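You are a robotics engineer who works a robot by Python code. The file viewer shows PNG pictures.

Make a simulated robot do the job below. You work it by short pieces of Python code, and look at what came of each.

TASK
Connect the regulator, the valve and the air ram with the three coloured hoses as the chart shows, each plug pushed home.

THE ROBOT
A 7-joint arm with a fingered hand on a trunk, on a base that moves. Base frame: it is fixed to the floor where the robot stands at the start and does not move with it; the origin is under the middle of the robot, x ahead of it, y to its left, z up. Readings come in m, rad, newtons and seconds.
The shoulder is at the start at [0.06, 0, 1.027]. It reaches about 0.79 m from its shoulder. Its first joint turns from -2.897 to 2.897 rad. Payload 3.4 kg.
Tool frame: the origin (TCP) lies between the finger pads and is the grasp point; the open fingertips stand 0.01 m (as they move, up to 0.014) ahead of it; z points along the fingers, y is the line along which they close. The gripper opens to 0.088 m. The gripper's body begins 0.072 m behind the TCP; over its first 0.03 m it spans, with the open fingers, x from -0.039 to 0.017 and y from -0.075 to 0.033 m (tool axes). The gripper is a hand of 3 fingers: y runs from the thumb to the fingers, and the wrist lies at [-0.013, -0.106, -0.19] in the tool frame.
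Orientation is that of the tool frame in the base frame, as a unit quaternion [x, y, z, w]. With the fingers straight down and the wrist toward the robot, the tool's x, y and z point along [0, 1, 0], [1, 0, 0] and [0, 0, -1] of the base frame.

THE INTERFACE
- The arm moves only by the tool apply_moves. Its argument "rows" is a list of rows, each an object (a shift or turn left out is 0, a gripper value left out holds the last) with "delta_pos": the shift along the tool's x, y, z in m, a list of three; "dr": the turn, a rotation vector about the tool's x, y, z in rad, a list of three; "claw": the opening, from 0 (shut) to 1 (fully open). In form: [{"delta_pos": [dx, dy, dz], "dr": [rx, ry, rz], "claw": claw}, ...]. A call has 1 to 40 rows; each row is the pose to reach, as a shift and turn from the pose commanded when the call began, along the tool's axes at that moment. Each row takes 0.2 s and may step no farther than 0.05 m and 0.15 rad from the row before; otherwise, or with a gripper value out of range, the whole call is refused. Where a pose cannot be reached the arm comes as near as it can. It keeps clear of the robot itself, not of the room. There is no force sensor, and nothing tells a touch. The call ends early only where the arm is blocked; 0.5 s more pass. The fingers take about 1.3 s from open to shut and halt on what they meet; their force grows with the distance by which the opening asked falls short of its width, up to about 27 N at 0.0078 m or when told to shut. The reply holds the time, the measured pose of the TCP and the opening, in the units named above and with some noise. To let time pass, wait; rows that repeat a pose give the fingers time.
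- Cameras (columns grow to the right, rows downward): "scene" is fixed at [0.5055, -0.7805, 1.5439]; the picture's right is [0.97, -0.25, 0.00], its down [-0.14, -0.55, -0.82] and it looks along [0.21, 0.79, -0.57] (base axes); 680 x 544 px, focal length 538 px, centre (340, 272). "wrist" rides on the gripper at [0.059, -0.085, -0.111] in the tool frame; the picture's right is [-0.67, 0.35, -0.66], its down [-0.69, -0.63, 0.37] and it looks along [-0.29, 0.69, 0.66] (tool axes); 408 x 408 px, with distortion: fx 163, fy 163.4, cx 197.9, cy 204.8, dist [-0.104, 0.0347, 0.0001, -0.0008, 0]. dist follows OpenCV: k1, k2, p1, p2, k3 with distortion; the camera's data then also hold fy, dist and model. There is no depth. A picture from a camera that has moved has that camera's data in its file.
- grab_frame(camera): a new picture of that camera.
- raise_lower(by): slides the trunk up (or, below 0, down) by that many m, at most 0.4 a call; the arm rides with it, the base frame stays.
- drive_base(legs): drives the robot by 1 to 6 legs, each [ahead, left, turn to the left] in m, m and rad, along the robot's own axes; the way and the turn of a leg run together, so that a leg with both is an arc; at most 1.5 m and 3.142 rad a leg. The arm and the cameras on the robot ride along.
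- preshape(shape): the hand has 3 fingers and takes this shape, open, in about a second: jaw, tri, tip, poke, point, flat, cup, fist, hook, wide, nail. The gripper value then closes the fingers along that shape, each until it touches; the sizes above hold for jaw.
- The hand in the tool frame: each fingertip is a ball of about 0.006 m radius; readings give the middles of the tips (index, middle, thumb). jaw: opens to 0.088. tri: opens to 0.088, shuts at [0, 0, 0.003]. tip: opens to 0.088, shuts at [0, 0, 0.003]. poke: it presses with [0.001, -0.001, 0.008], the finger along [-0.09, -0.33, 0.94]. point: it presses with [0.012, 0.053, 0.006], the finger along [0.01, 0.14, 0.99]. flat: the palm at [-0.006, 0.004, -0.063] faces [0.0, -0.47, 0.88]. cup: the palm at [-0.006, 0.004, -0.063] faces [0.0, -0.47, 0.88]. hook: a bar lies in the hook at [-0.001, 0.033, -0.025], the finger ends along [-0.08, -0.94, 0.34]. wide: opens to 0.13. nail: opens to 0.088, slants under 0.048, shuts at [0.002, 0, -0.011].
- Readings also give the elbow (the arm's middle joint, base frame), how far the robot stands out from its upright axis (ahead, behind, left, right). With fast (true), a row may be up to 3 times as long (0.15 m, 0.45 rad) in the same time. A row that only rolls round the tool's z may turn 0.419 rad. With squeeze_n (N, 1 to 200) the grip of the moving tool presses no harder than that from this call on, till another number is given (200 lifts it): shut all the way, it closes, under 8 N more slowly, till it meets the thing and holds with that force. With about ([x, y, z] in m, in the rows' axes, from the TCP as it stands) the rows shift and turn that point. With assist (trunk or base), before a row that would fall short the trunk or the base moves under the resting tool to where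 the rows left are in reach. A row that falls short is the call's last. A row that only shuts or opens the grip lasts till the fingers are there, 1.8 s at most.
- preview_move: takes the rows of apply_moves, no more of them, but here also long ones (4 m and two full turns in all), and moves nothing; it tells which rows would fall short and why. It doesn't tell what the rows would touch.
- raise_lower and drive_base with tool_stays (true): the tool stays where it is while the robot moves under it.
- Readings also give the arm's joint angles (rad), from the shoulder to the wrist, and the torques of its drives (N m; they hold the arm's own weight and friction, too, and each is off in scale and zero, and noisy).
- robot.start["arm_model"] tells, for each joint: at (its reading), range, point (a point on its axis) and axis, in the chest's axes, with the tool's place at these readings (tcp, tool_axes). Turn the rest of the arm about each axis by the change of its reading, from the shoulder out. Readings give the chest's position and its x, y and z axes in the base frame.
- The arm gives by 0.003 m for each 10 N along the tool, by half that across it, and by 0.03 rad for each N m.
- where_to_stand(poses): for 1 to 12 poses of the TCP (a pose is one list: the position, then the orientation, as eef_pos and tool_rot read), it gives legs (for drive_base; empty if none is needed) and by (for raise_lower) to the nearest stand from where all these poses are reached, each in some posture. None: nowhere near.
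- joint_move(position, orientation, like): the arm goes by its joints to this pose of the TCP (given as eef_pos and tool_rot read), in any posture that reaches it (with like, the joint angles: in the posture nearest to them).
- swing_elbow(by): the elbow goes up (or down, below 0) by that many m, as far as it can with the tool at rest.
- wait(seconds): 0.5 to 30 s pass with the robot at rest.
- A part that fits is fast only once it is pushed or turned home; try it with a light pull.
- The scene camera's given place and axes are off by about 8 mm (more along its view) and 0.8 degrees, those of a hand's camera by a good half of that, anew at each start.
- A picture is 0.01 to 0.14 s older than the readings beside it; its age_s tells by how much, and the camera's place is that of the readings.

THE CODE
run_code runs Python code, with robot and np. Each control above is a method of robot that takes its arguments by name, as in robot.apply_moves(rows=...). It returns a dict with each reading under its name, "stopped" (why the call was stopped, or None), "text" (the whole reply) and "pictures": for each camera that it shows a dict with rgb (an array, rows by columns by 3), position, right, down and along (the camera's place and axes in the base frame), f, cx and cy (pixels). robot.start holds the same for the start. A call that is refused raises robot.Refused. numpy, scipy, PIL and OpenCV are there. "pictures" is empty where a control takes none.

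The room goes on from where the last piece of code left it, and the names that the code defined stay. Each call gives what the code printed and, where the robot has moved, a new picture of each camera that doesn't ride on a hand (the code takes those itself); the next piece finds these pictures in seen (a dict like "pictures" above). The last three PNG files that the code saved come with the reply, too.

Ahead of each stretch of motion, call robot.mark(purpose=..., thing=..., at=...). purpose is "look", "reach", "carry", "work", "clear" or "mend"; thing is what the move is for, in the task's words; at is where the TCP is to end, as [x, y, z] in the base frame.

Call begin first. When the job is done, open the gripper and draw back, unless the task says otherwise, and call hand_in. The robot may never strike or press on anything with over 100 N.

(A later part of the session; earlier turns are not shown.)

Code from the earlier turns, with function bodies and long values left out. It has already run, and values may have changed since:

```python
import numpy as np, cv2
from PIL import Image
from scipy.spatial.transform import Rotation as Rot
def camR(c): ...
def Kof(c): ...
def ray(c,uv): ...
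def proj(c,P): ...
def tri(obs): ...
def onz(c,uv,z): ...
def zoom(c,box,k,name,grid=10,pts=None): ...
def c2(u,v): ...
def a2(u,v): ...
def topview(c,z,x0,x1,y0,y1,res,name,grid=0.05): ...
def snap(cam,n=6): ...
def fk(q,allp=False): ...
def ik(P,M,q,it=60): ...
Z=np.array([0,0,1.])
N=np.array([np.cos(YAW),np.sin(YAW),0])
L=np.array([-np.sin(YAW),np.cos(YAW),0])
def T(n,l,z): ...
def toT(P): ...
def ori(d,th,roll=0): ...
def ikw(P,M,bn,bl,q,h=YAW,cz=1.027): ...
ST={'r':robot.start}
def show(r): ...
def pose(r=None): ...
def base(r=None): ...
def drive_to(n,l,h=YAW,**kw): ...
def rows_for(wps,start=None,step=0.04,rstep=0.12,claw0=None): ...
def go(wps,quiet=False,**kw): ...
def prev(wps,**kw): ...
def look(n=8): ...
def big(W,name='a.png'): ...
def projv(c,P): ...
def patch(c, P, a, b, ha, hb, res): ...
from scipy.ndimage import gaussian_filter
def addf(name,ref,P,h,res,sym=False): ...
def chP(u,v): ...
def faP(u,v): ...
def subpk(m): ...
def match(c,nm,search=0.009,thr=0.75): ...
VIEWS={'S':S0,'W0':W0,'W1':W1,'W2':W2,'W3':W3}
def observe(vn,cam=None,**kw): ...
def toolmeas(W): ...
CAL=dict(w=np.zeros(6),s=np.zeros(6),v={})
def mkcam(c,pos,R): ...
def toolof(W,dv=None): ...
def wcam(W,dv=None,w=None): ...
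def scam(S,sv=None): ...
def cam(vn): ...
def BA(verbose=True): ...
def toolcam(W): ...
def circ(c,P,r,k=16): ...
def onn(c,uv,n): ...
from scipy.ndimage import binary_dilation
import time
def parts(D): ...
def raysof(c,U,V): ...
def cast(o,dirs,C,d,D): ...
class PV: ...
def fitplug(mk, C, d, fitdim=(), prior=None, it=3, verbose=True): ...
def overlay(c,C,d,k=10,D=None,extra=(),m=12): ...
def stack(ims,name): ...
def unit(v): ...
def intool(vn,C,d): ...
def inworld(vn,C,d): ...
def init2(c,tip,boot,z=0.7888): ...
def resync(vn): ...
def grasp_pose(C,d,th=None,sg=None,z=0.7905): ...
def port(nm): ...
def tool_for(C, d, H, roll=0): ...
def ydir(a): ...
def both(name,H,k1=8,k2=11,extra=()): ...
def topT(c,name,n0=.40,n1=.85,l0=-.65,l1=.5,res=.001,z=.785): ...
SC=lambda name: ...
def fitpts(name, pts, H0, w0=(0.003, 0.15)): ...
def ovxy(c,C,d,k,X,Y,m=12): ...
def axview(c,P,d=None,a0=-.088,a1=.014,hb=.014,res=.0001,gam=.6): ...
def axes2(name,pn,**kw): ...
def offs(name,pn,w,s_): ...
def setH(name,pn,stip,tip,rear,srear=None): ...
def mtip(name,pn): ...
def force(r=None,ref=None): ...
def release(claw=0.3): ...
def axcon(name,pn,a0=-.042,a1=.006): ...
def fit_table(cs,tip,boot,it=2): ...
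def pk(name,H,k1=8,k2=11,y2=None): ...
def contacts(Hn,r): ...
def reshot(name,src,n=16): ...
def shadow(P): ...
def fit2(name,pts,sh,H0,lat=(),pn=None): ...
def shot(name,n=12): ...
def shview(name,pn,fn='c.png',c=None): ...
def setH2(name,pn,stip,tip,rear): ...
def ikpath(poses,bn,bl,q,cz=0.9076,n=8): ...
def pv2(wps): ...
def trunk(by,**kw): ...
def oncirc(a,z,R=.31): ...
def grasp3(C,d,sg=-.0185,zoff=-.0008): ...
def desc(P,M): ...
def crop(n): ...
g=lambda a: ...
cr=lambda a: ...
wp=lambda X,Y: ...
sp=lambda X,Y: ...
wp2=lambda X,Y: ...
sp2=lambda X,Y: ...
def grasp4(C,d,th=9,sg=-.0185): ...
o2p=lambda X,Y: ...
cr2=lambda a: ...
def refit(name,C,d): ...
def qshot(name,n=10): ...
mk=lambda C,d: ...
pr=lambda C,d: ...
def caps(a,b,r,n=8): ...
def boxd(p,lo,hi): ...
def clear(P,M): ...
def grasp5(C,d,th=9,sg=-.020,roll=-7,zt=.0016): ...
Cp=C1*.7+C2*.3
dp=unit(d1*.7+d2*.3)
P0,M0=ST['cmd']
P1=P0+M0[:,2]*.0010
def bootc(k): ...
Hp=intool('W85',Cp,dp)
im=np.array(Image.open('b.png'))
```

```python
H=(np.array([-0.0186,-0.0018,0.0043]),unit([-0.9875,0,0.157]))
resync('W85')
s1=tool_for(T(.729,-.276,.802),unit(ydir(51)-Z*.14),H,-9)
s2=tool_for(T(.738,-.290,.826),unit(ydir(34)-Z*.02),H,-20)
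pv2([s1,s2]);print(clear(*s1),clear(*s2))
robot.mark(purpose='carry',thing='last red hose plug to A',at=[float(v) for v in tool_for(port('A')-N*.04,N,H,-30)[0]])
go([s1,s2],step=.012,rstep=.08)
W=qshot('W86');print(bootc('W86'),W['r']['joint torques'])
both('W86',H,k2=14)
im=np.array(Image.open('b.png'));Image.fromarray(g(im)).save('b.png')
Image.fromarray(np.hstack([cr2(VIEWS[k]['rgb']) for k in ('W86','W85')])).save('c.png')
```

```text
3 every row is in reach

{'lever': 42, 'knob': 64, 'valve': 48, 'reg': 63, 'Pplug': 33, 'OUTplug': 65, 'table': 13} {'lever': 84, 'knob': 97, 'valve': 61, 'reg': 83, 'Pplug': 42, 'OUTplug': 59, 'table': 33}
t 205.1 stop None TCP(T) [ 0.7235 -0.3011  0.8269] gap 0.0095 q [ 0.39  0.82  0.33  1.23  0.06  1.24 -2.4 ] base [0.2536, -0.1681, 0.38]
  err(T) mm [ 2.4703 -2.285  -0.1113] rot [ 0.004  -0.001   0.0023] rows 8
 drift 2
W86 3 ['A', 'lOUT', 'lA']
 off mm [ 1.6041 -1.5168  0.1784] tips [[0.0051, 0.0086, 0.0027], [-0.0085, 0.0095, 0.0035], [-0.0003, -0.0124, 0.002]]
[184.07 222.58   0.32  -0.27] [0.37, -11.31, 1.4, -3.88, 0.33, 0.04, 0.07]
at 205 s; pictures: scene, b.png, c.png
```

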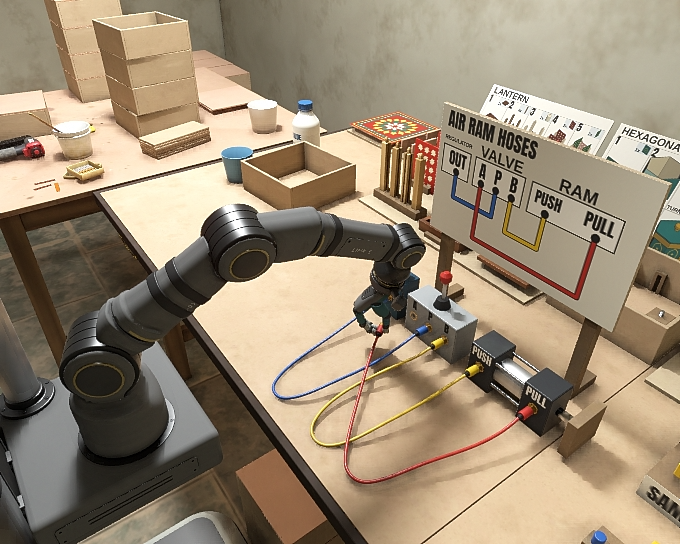

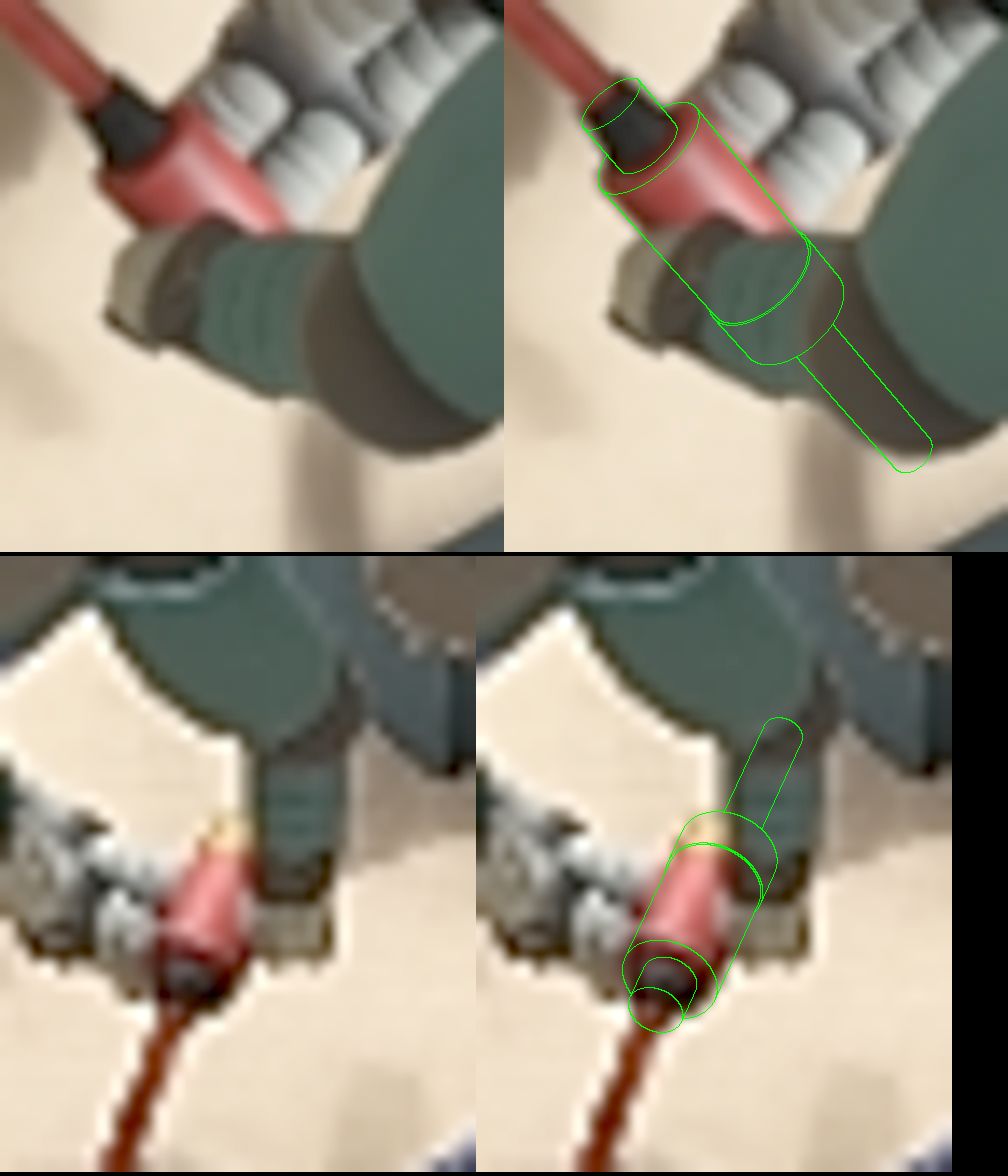

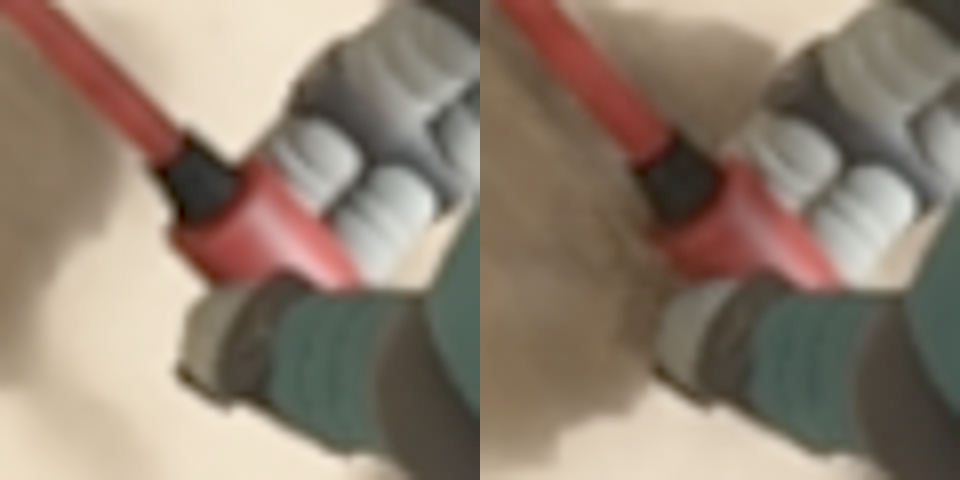

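```python
def tipat(off,hd,roll,H_=None,pitch=0):
    d=unit(ydir(hd)+Z*np.tan(np.radians(pitch)));return tool_for(port('A')+T(*off)/1000-d*.029,d,H_ or H,roll)
resync('W86')
s3=tipat((-13,0,0),12,-30)
pv2([s3]);print(clear(*s3))
go([s3],step=.012,rstep=.07)
W=qshot('W87');print(bootc('W87'),W['r']['joint torques'])
both('W87',H,k2=14)
im=np.array(Image.open('b.png'));Image.fromarray(g(im)).save('b.png')
Image.fromarray(np.hstack([cr2(VIEWS[k]['rgb']) for k in ('W87','W86')])).save('c.png')
axes2('W87','A');mtip('W87','A')
```

```text
2 every row is in reach

{'lever': 72, 'knob': 72, 'valve': 48, 'reg': 56, 'Pplug': 17, 'OUTplug': 33, 'table': 34}
t 206.9 stop None TCP(T) [ 0.7458 -0.3166  0.8314] gap 0.0095 q [ 0.28  0.77  0.21  1.28  0.02  1.03 -2.  ] base [0.2536, -0.1681, 0.38]
  err(T) mm [0.2549 0.3578 0.6309] rot [ 0.0017 -0.0016 -0.0015] rows 7
 drift 13
W87 3 ['lA', 'lP', 'lB']
 off mm [-0.3669  0.6261 -0.0897] tips [[0.0051, 0.0086, 0.0027], [-0.0085, 0.0095, 0.0035], [-0.0003, -0.0124, 0.002]]
[183.99 222.58   0.26  -0.33] [-0.31, -11.36, 0.82, -4.2, 0.12, -0.09, 0.06]
w down [-0.     -0.9387 -0.3446] s down [-0.     -0.7636 -0.6457]
model tip [-13.3555   0.5658  -0.0268] [0.9784 0.2067 0.001 ]
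at 207 s; pictures: scene, b.png, c.png, a.png
```

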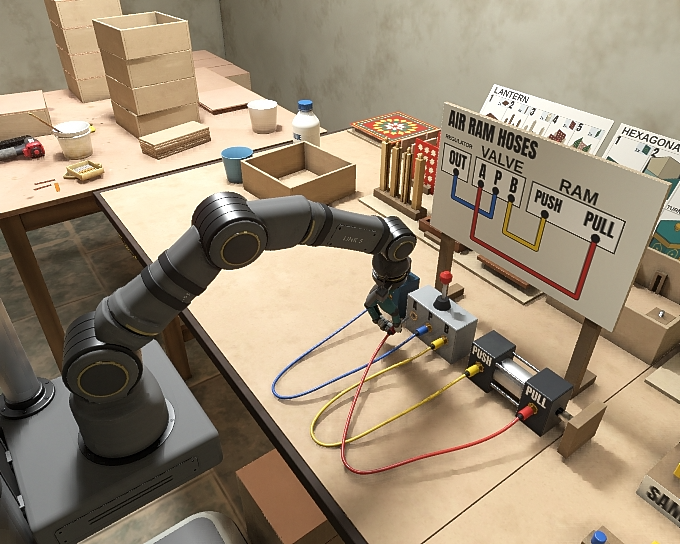

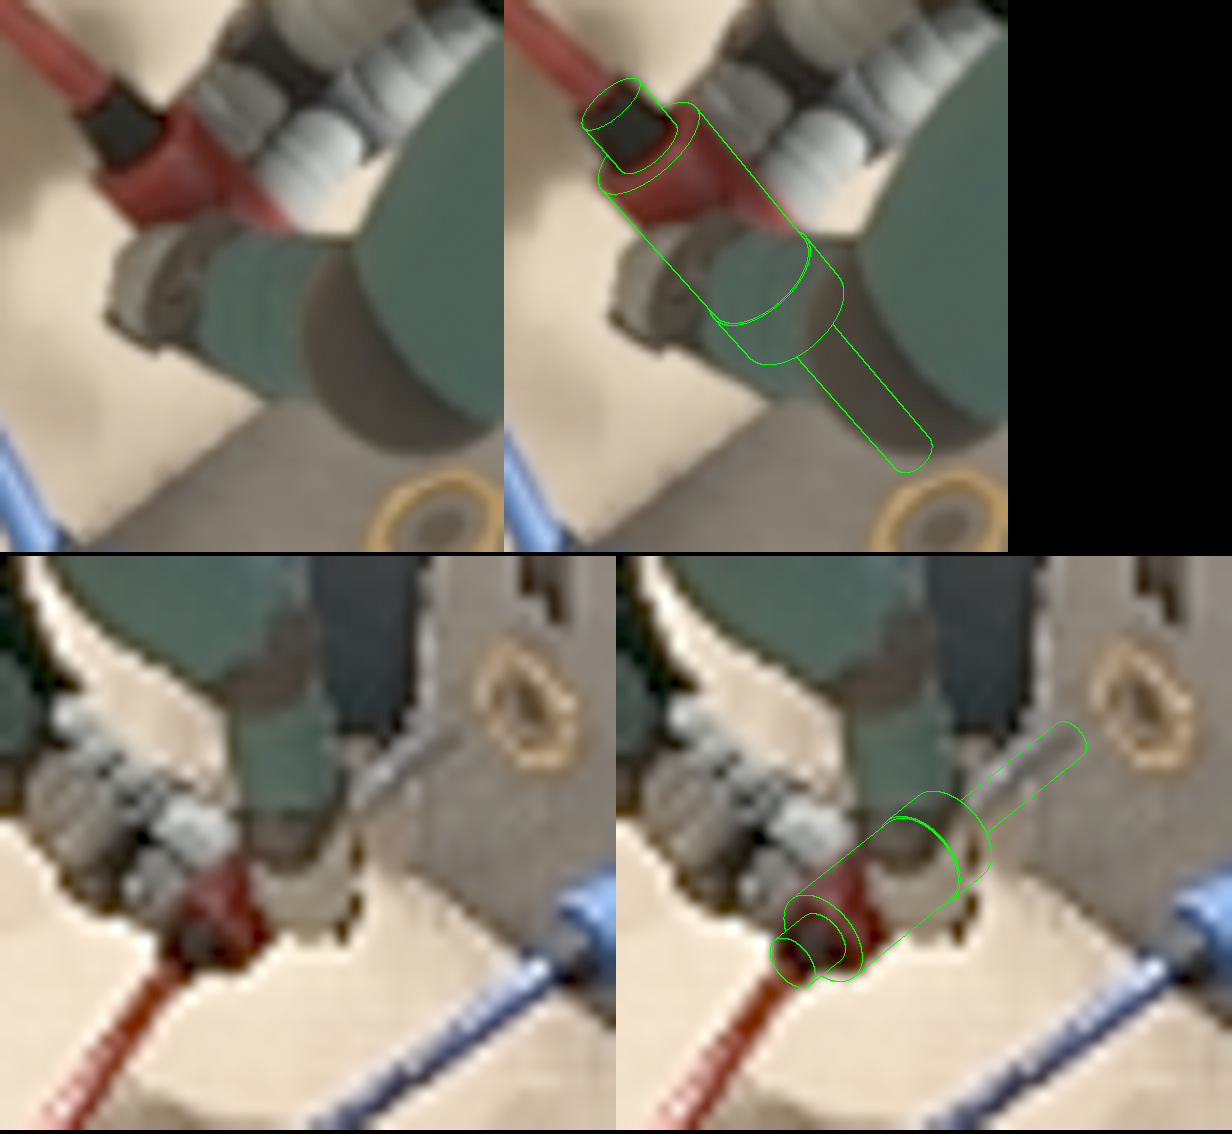

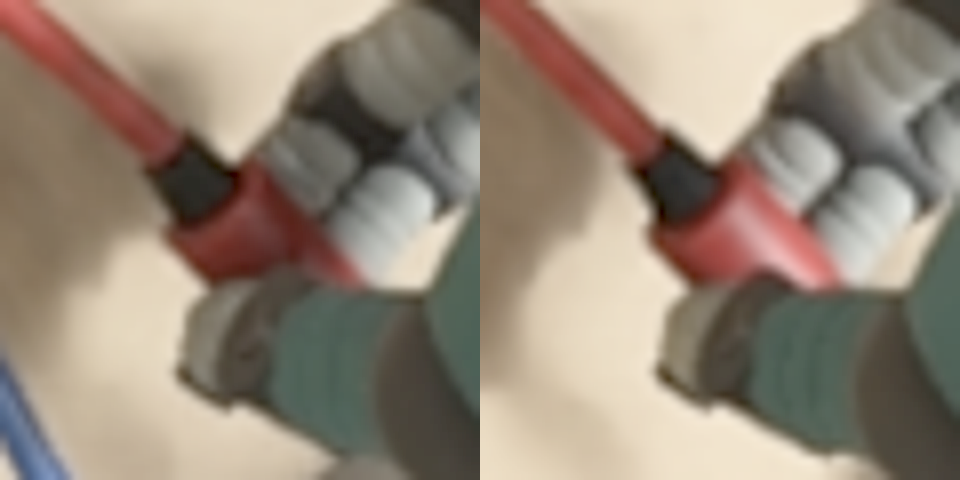

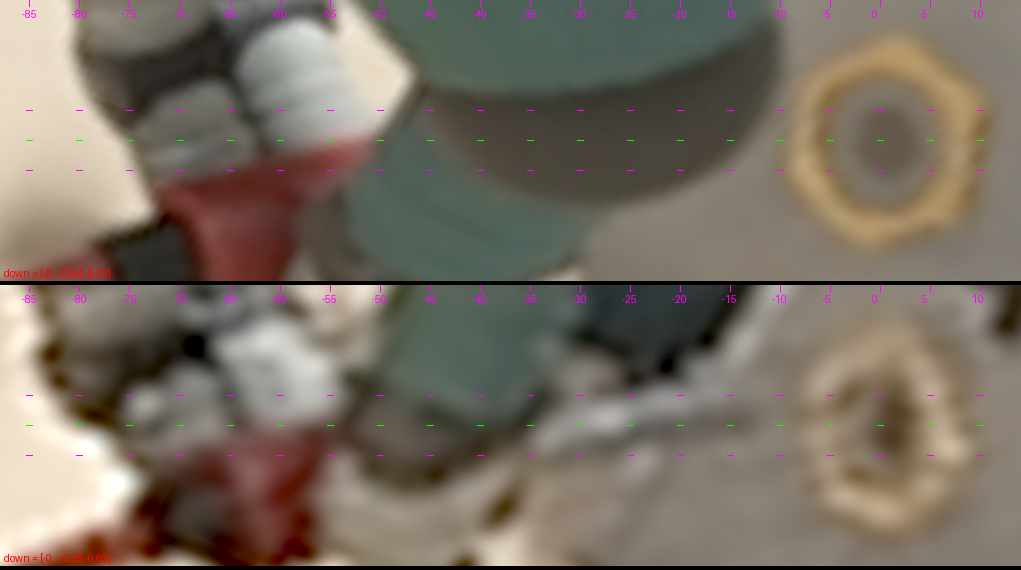

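```python
resync('W87')
s4=tipat((-7,-.3,0),1.5,-32)
print(clear(*s4))
go([s4],step=.012,rstep=.06)
W=qshot('W88');print(bootc('W88'),W['r']['joint torques'])
axes2('W88','A');mtip('W88','A')
axcon('W88','A',a0=-.040,a1=.010)
shview('W88','A')
```

```text
{'lever': 73, 'knob': 56, 'valve': 40, 'reg': 41, 'Pplug': 21, 'OUTplug': 17, 'table': 33}
t 208.5 stop None TCP(T) [ 0.7517 -0.309   0.8303] gap 0.0093 q [ 0.2   0.78  0.15  1.26  0.    0.99 -1.78] base [0.2536, -0.1681, 0.38]
  err(T) mm [ 0.8104 -0.5539 -0.3771] rot [ 0.0004 -0.0039  0.0012] rows 4
 drift 97
W88 3 ['lA', 'lP', 'lB']
 off mm [ 0.0753 -0.1273 -0.2142] tips [[0.0036, 0.0089, 0.003], [-0.0085, 0.0095, 0.0035], [-0.0003, -0.0124, 0.002]]
[183.18 222.93  -0.58  -0.59] [-0.23, -11.02, 0.74, -4.16, 0.14, -0.11, 0.06]
w down [-0.      0.9851  0.1719] s down [-0.     -0.7636 -0.6457]
model tip [-6.9218 -0.3379 -0.0695] [0.9996 0.028  0.0028]
at 210 s; pictures: scene, a.png, b.png, c.png
```

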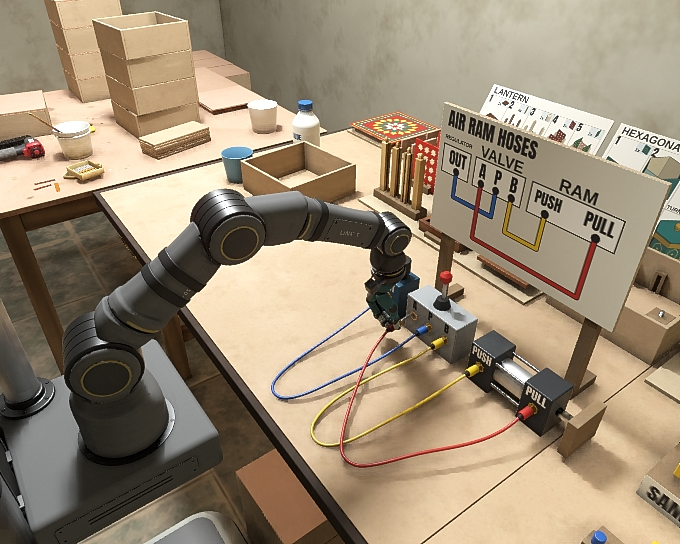

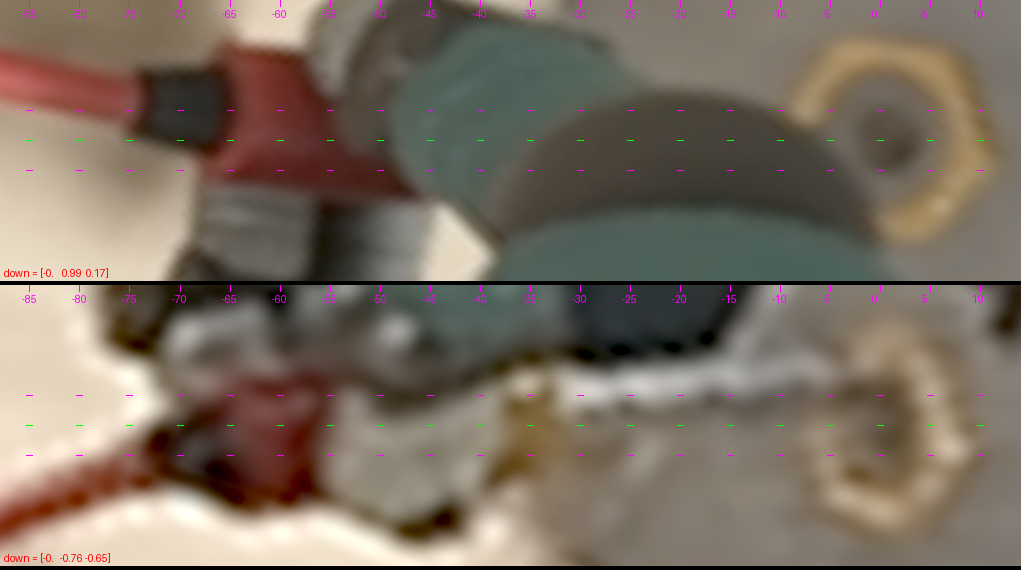

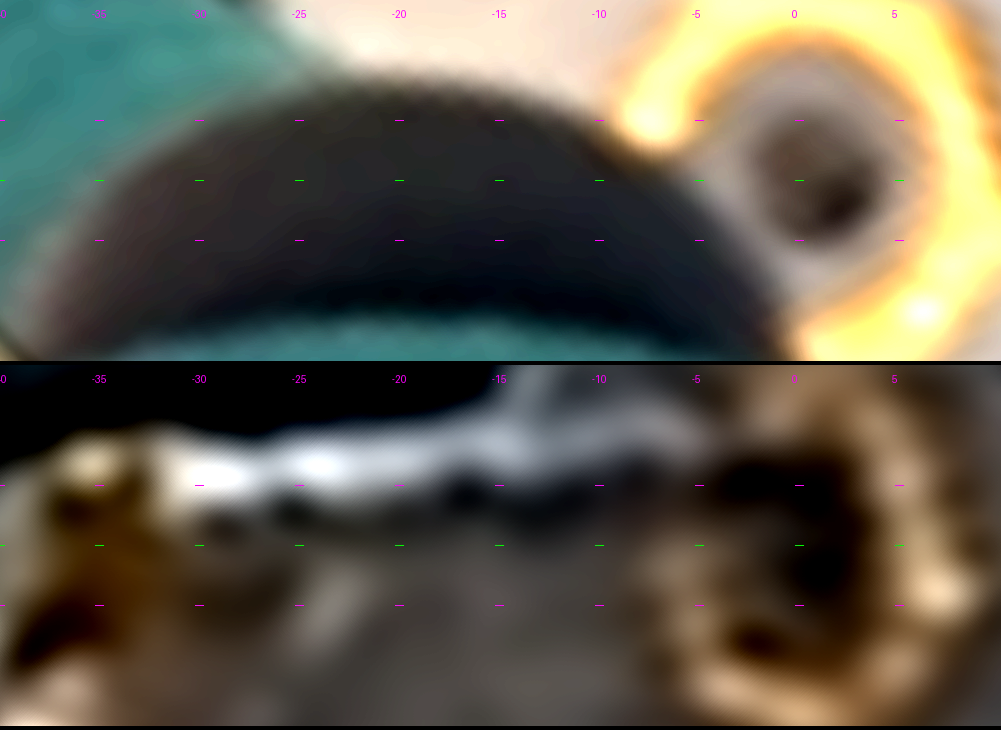

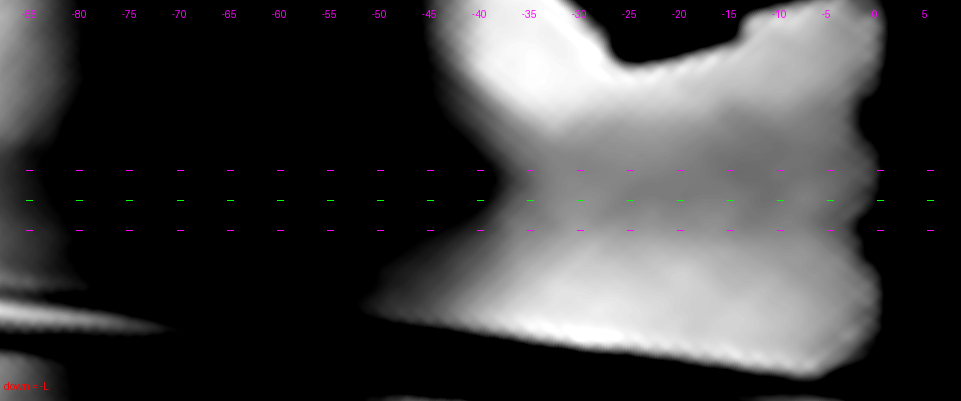

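```python
def moving(dt=.35):
    a=look(3);time.sleep(dt);b=look(3)
    return np.abs(gaussian_filter(b['rgb'][205:265,170:230].astype(float)-a['rgb'][205:265,170:230],(1,1,0))).max()
mv=moving();print('moving',mv)
if mv>25:
    resync('W88');P0,M0=ST['cmd']
    go([(P0-N*.002-L*.006,Rot.from_rotvec(Z*np.radians(8)).as_matrix()@M0)],rstep=.14)
W=qshot('W89');print(bootc('W89'))
axes2('W89','A');mtip('W89','A')
both('W89',H,k2=14)
im=np.array(Image.open('b.png'));Image.fromarray(g(im)).save('b.png')
Image.fromarray(np.hstack([cr2(VIEWS[k]['rgb']) for k in ('W89','W88','W87')])).save('c.png')
```

```text
moving 6.152818329201649
 drift 7
W89 3 ['lA', 'lP', 'lB']
 off mm [ 0.0434 -0.0823 -0.2258] tips [[0.0036, 0.0089, 0.003], [-0.0085, 0.0095, 0.0035], [-0.0003, -0.0124, 0.002]]
[182.08 223.07  -1.51  -1.19]
w down [0.     0.9851 0.1717] s down [-0.     -0.7636 -0.6457]
model tip [-6.9525 -0.2852 -0.0777] [0.9996 0.0281 0.0027]
at 213 s; pictures: a.png, b.png, c.png
```

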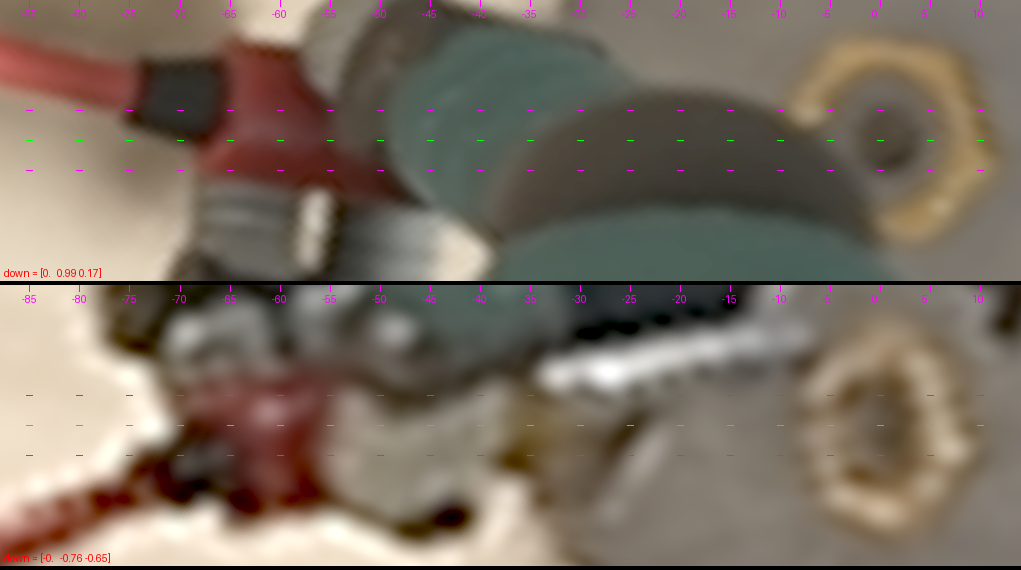

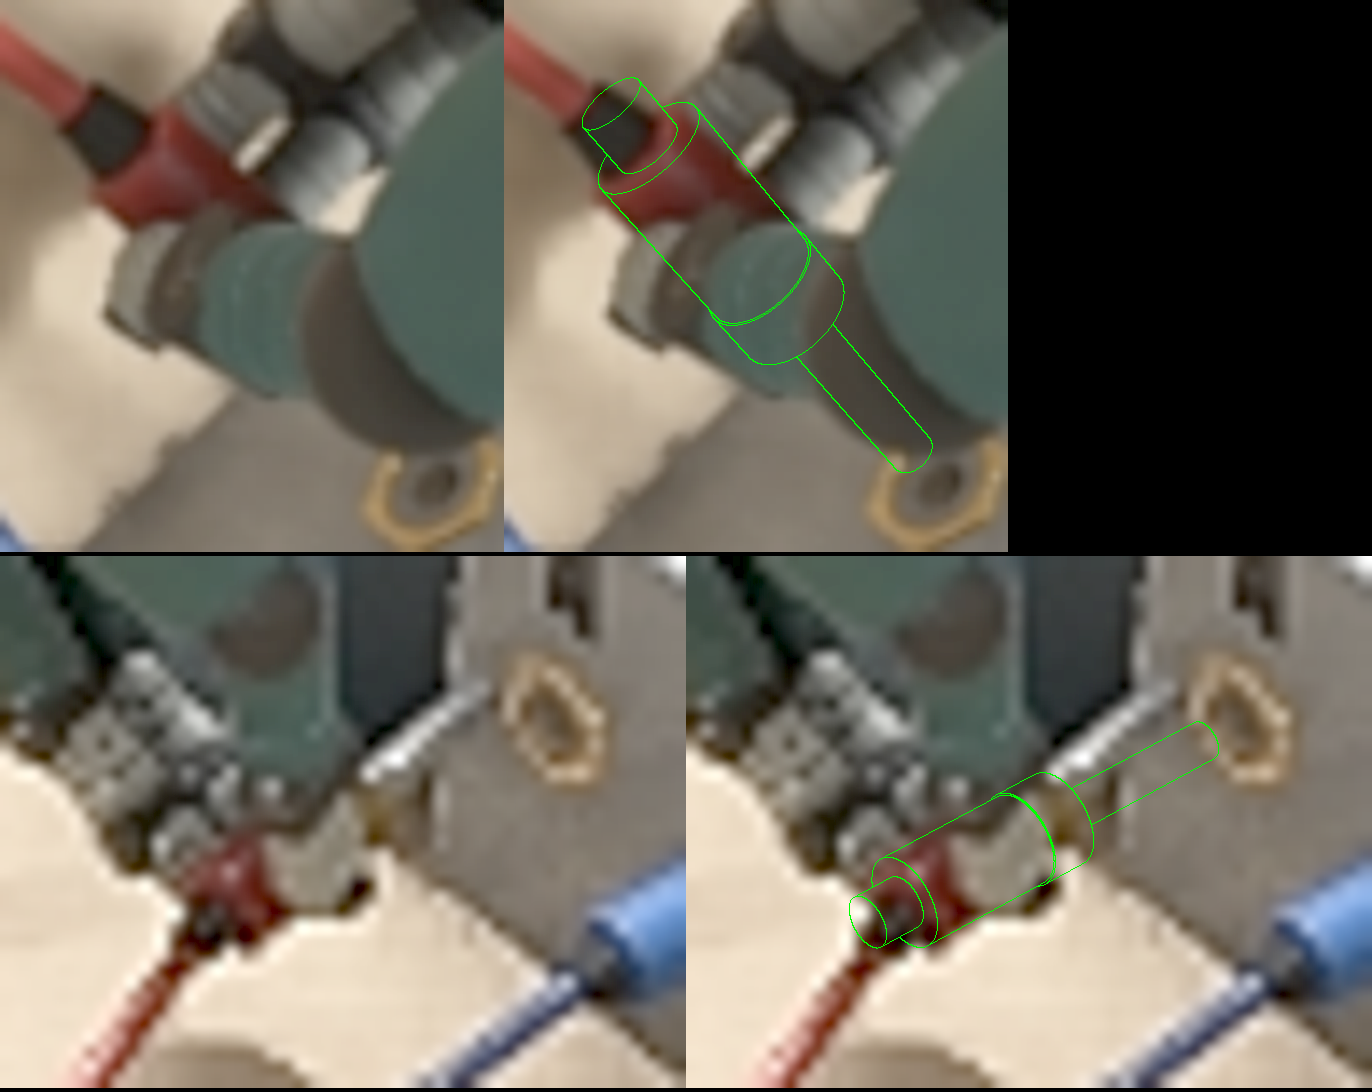

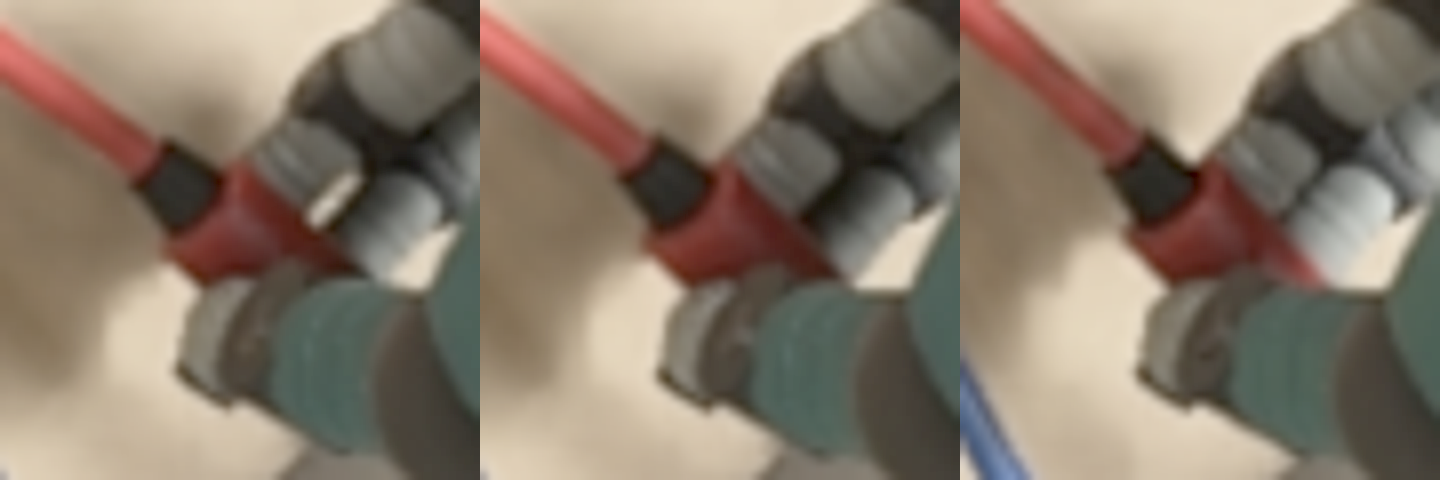

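```python
Hn=setH2('W89','A',-8.3,(5.5,5.3),(-3.5,-1.0));print(Hn)
contacts(Hn,VIEWS['W89']['r'])
Cw,dw=inworld('W89',*Hn)
both('W89',Hn,k1=10,k2=16)
im=np.array(Image.open('b.png'));Image.fromarray(g(im)).save('b.png')
a,_=axview(cam('W89'),Cw+dw*.029,dw,a0=-.075,a1=.02);b,_=axview(SC('W89'),Cw+dw*.029,dw,a0=-.075,a1=.02);stack([a,b],'a.png')
shview('W89','A')
for s_ in(.029,.015,0): print('shadow',(shadow(Cw+dw*s_)-shadow(port('A')))*1000)
```

```text
(array([-0.0183, -0.0011,  0.0009]), array([-0.9988,  0.0484,  0.0082]))
s -21.4 dist 11.3 angle(+ = tip beyond the axis) 12
s -9.3 dist 11.4 angle(+ = tip beyond the axis) 14
s -18.5 dist 10.5 angle(+ = tip beyond the axis) 7
shadow [-8.3    2.189]
shadow [-22.0711   1.0178]
shadow [-36.8258  -0.2354]
at 213 s; pictures: b.png, a.png, c.png
```

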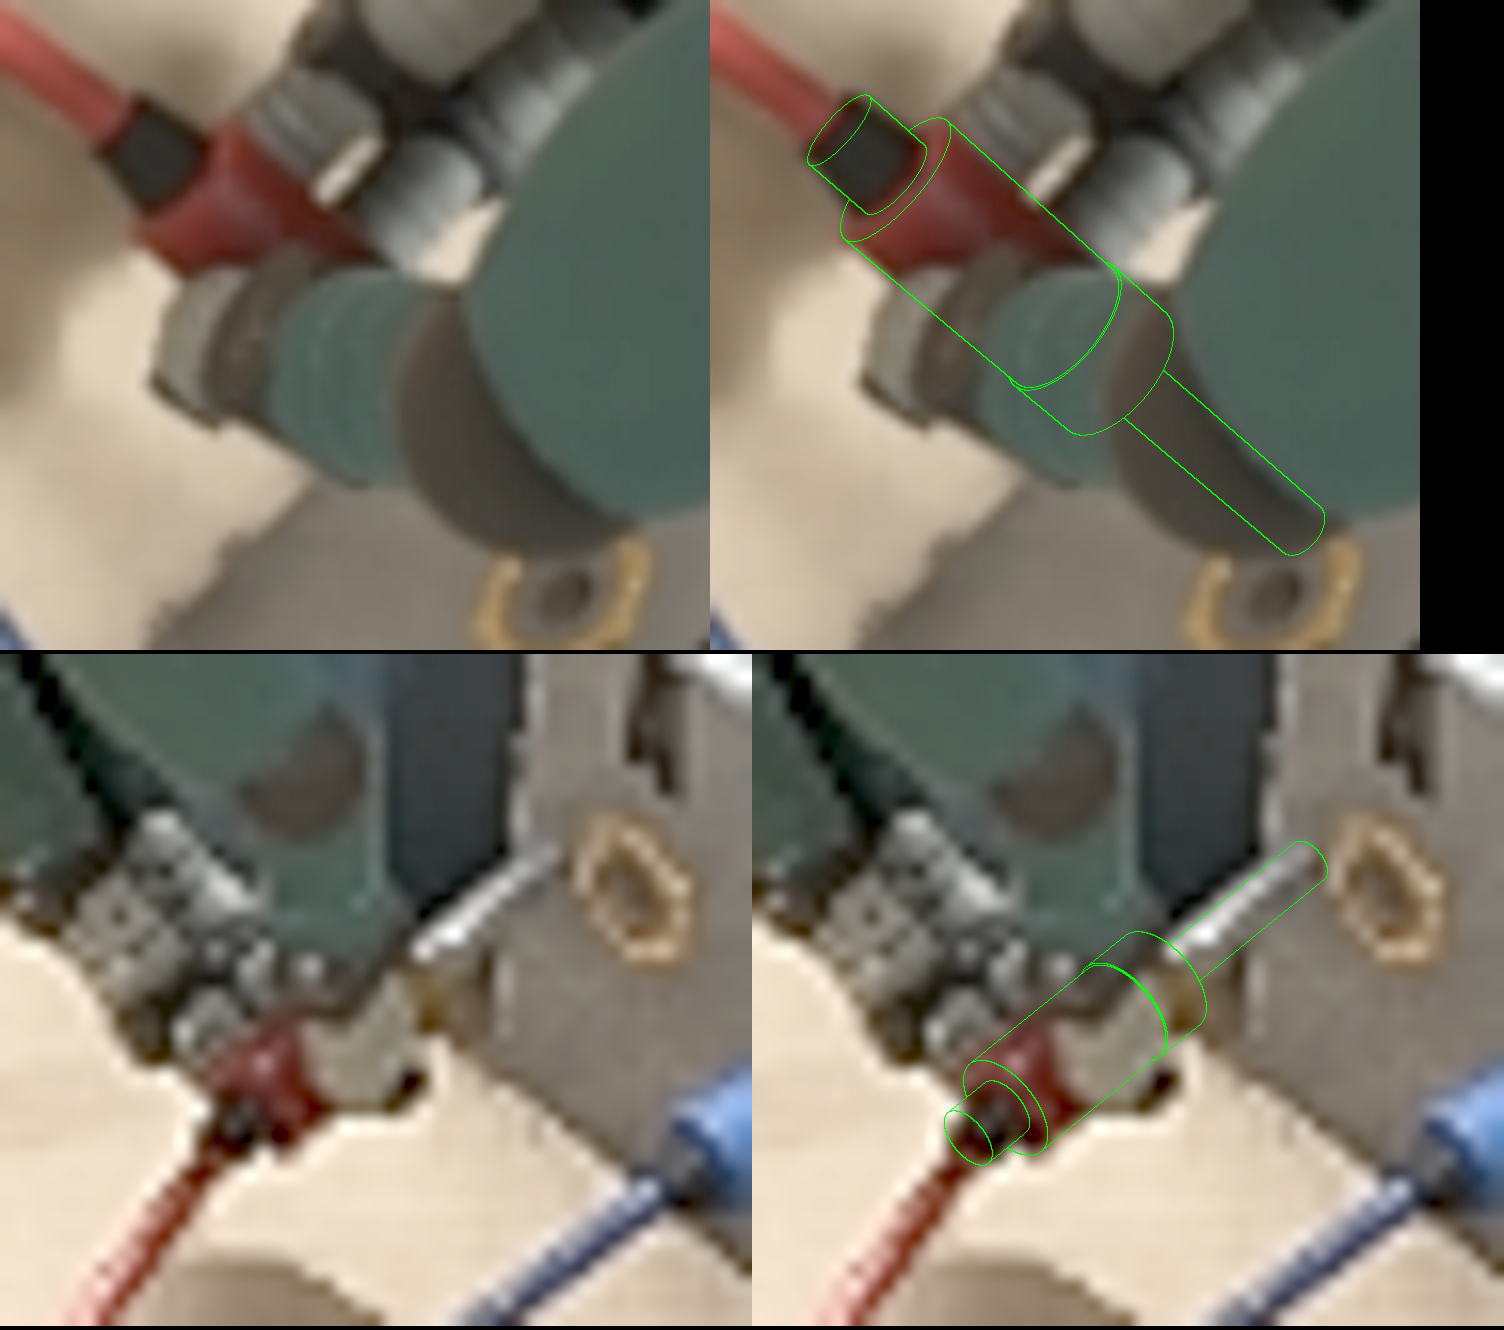

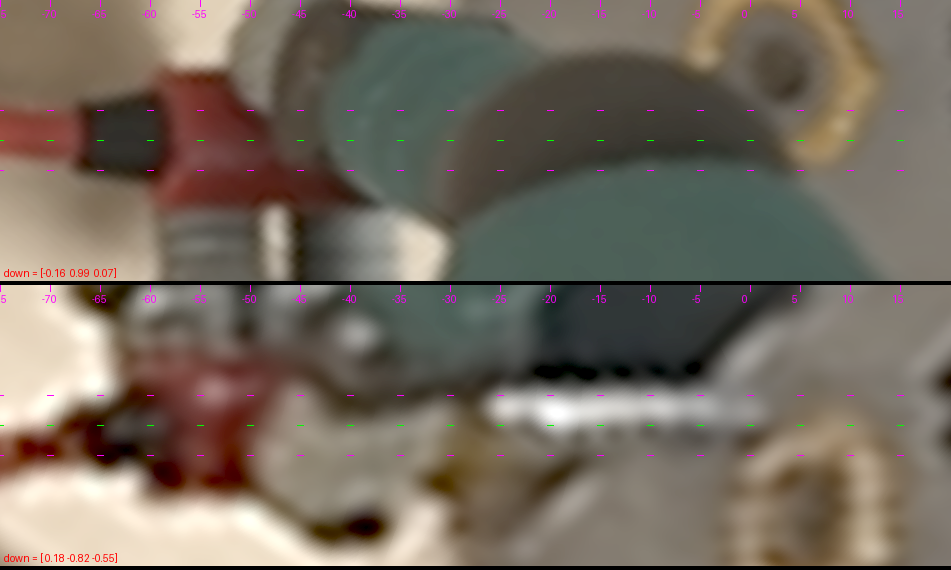

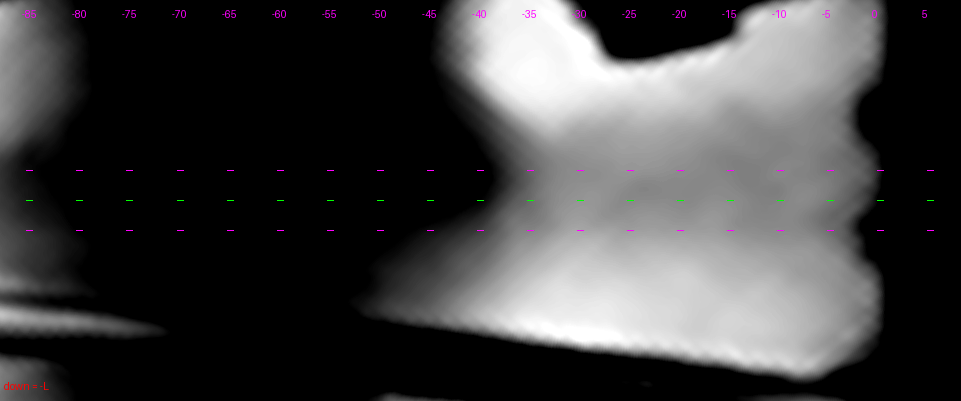

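```python
H=Hn
def move_plug(name,H_,off,hd,pitch,droll=0):
    P,M=toolof(VIEWS[name],CAL['v'][name]);d0=M@H_[1]
    d=unit(ydir(hd)+Z*np.tan(np.radians(pitch)));ax=np.cross(d0,d)
    M2=Rot.from_rotvec(d*np.radians(droll)).as_matrix()@Rot.from_rotvec(ax).as_matrix()@M
    return port('A')+T(*off)/1000-M2@(H_[0]+H_[1]*.029),M2
resync('W89')
s5=move_plug('W89',H,(-4.0,-.8,-.25),9.0,3.0,droll=10)
print(desc(*s5),toT(s5[0]-ST['cmd'][0])*1000,clear(*s5))
robot.mark(purpose='work',thing='last red hose plug into A',at=[float(v) for v in tool_for(port('A'),N,H,-22)[0]])
go([s5],step=.005,rstep=.07)
W=qshot('W90');print(bootc('W90'))
mtip('W90','A')
Cw,dw=inworld('W90',*H)
a,_=axview(cam('W90'),Cw+dw*.029,dw,a0=-.075,a1=.02);b,_=axview(SC('W90'),Cw+dw*.029,dw,a0=-.075,a1=.02);stack([a,b],'a.png')
axcon('W90','A',a0=-.040,a1=.010)
Image.fromarray(np.hstack([cr2(VIEWS[k]['rgb']) for k in ('W90','W89')])).save('c.png')
```

```text
(array([ 0.7551, -0.3152,  0.8277]), 'lean', np.float64(6.7), 'roll', np.float64(-21.9)) [ 4.1066 -6.6708 -2.7793] {'lever': 49, 'knob': 56, 'valve': 36, 'reg': 39, 'Pplug': 11, 'OUTplug': 24, 'table': 32}
t 214.4 stop None TCP(T) [ 0.755  -0.3146  0.8284] gap 0.0079 q [ 0.3   0.91  0.21  1.04  0.1   1.2  -1.88] base [0.2536, -0.1681, 0.38]
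  err(T) mm [-0.1148  0.6674  0.728 ] rot [-0.0044  0.0058 -0.0037] rows 3
 drift 198
W90 2 ['lA', 'lP']
 off mm [-0.2596  0.2998  0.198 ] tips [[0.0071, 0.0079, 0.0028], [-0.0096, 0.0111, 0.0034], [0.0017, -0.01, 0.0014]]
[181.99 221.21  -0.36  -2.66]
model tip [-4.2281 -0.6492 -0.3548] [0.9872 0.1531 0.0458]
at 215 s; pictures: scene, a.png, b.png, c.png
```

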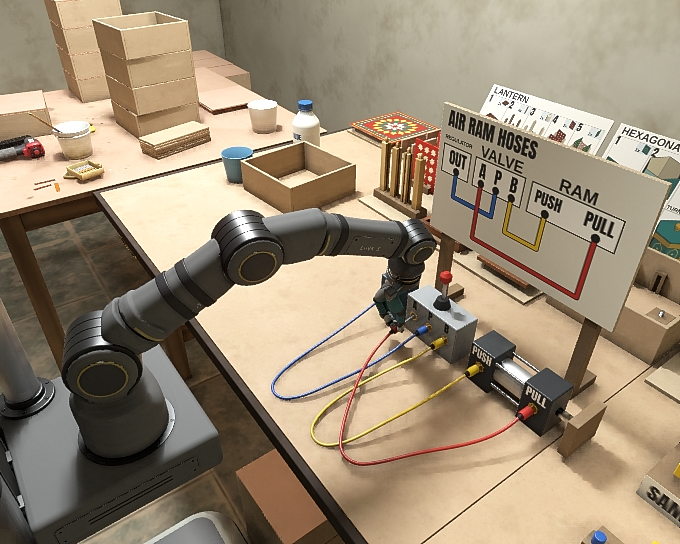

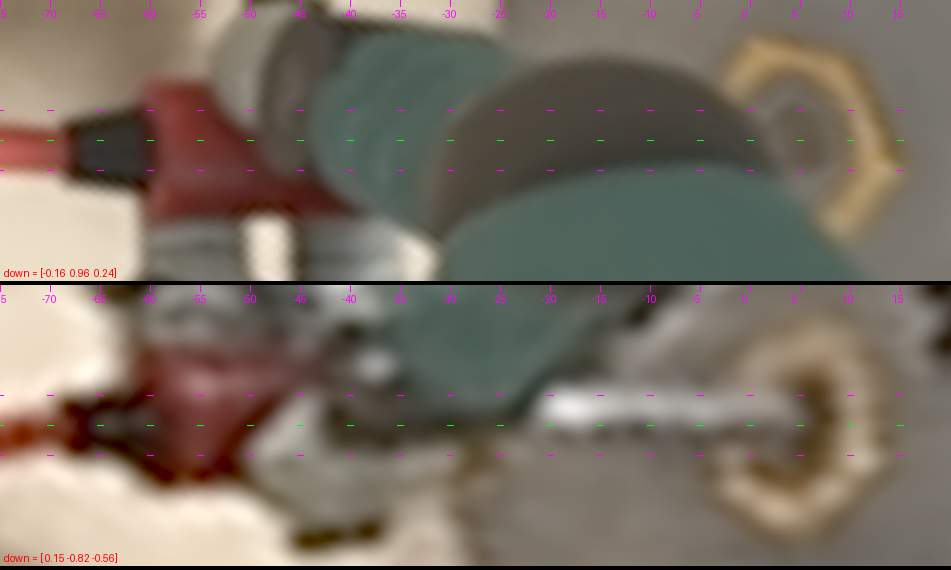

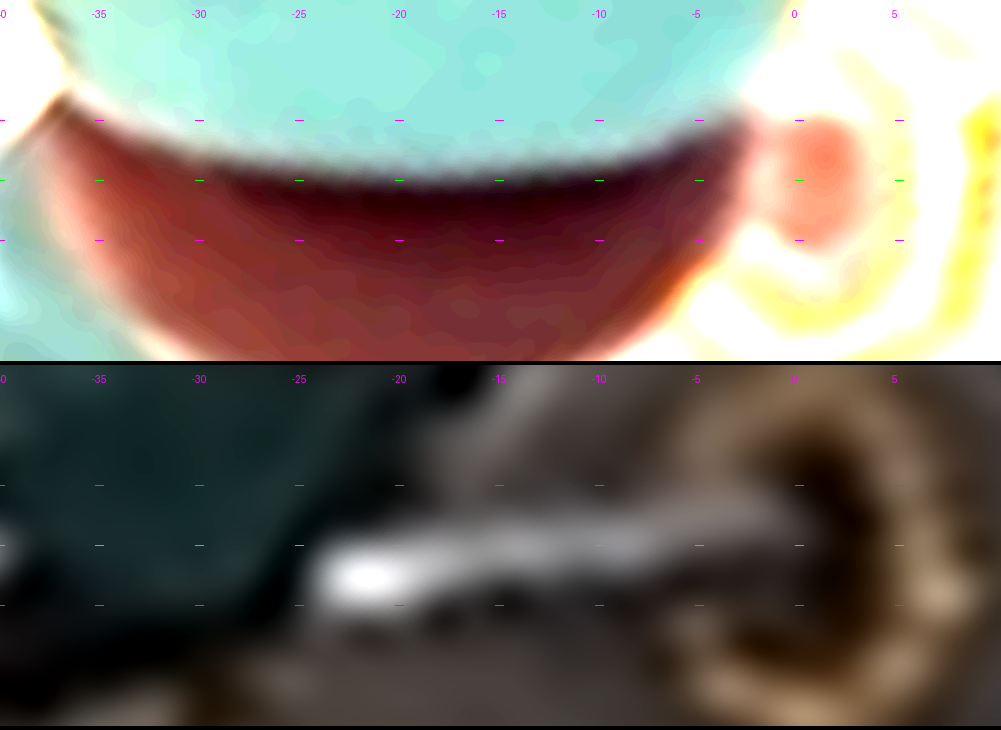

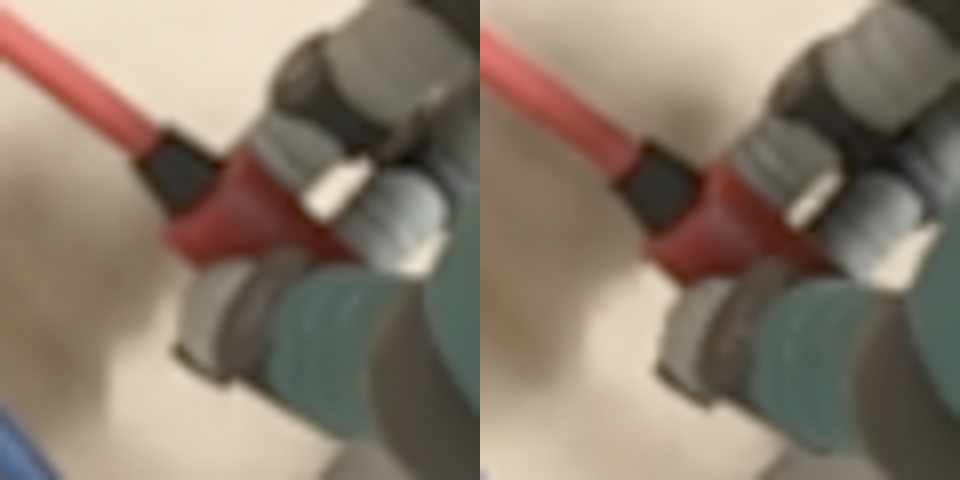

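```python
def pindev(c,tipw,dw):
    v=c['position']-tipw;v=unit(v-dw*(v@dw));b=np.cross(v,dw)
    if b@Z>0:b=-b
    res=.0004;im=patch(c,tipw-dw*.0105,dw,b,.0075,.018,res).astype(float)
    sc=im[...,2]-.6*im[...,0];h,w=sc.shape;s=(np.arange(w)-(w-1)/2)*res-.0105
    best=(-1e9,0,0)
    for o0 in np.arange(-.003,.0001,.0005):
        for k in np.arange(-.30,.16,.005):
            y=np.clip(np.round((o0+k*(s+.047))/res+(h-1)/2).astype(int),0,h-1);val=sc[y,np.arange(w)].mean()
            if val>best[0]:best=(val,o0,k)
    return best[0],best[1]+best[2]*.047+.0016,b
tipw=Cw+dw*.029
ref=pindev(SC('W90'),tipw,dw)
resync('W90');P0,M0=ST['cmd']
S=snap('scene',1);Wn=snap('wrist',1)
val,dev,b=pindev(scam(S),tipw,dw);print('ref',ref[:2],'now',val,dev)
if val>.6*ref[0] and abs(dev)<.009:
    u=T(0,.65,.76);corr=-(dev*u/(b@u))+T(0,-.0007,.0006)
    a_=unit(N+dw);P1=P0+corr
    go([(P1+a_*.002,M0,None,.006),(P1+a_*.0095,M0,None,.003)])
    print('corr',toT(corr)*1000,'F',force(ref=VIEWS['W90']['r']))
W=qshot('W91');print(bootc('W91'))
axes2('W91','A');mtip('W91','A')
Image.fromarray(np.hstack([cr2(a) for a in (VIEWS['W91']['rgb'],Wn['rgb'],VIEWS['W90']['rgb'])])).save('c.png')
Image.fromarray(np.hstack([np.array(Image.fromarray(a[300:345,378:428]).resize((600,540),Image.BICUBIC)) for a in(VIEWS['W91']['S']['rgb'],S['rgb'])])).save('b.png')
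```

```text
ref (np.float64(52.35897435897437), np.float64(1.0000000000014338e-05)) now 47.13333333333333 -0.005949999999999993
t 217.6 stop None TCP(T) [ 0.7639 -0.321   0.8233] gap 0.0081 q [ 0.29  0.97  0.21  0.96  0.09  1.23 -1.88] base [0.2535, -0.1681, 0.38]
  err(T) mm [-0.3501 -2.0712 -0.6473] rot [ 0.0009  0.0033 -0.0034] rows 5
corr [-0.     -4.7548 -4.141 ] F [3.4689 0.4082 0.7956]
 drift 139
W91 3 ['lA', 'lP', 'lB']
 off mm [-1.3073 -1.2824 -0.8988] tips [[0.0027, 0.0077, 0.003], [-0.0096, 0.0089, 0.0033], [0.0025, -0.0094, 0.0007]]
[180.45 220.38  -1.    -4.3 ]
w down [-0.     -0.91   -0.4146] s down [-0.     -0.7636 -0.6457]
model tip [ 3.9413 -6.0372 -5.3282] [0.9876 0.1512 0.0426]
at 218 s; pictures: scene, a.png, c.png, b.png
```

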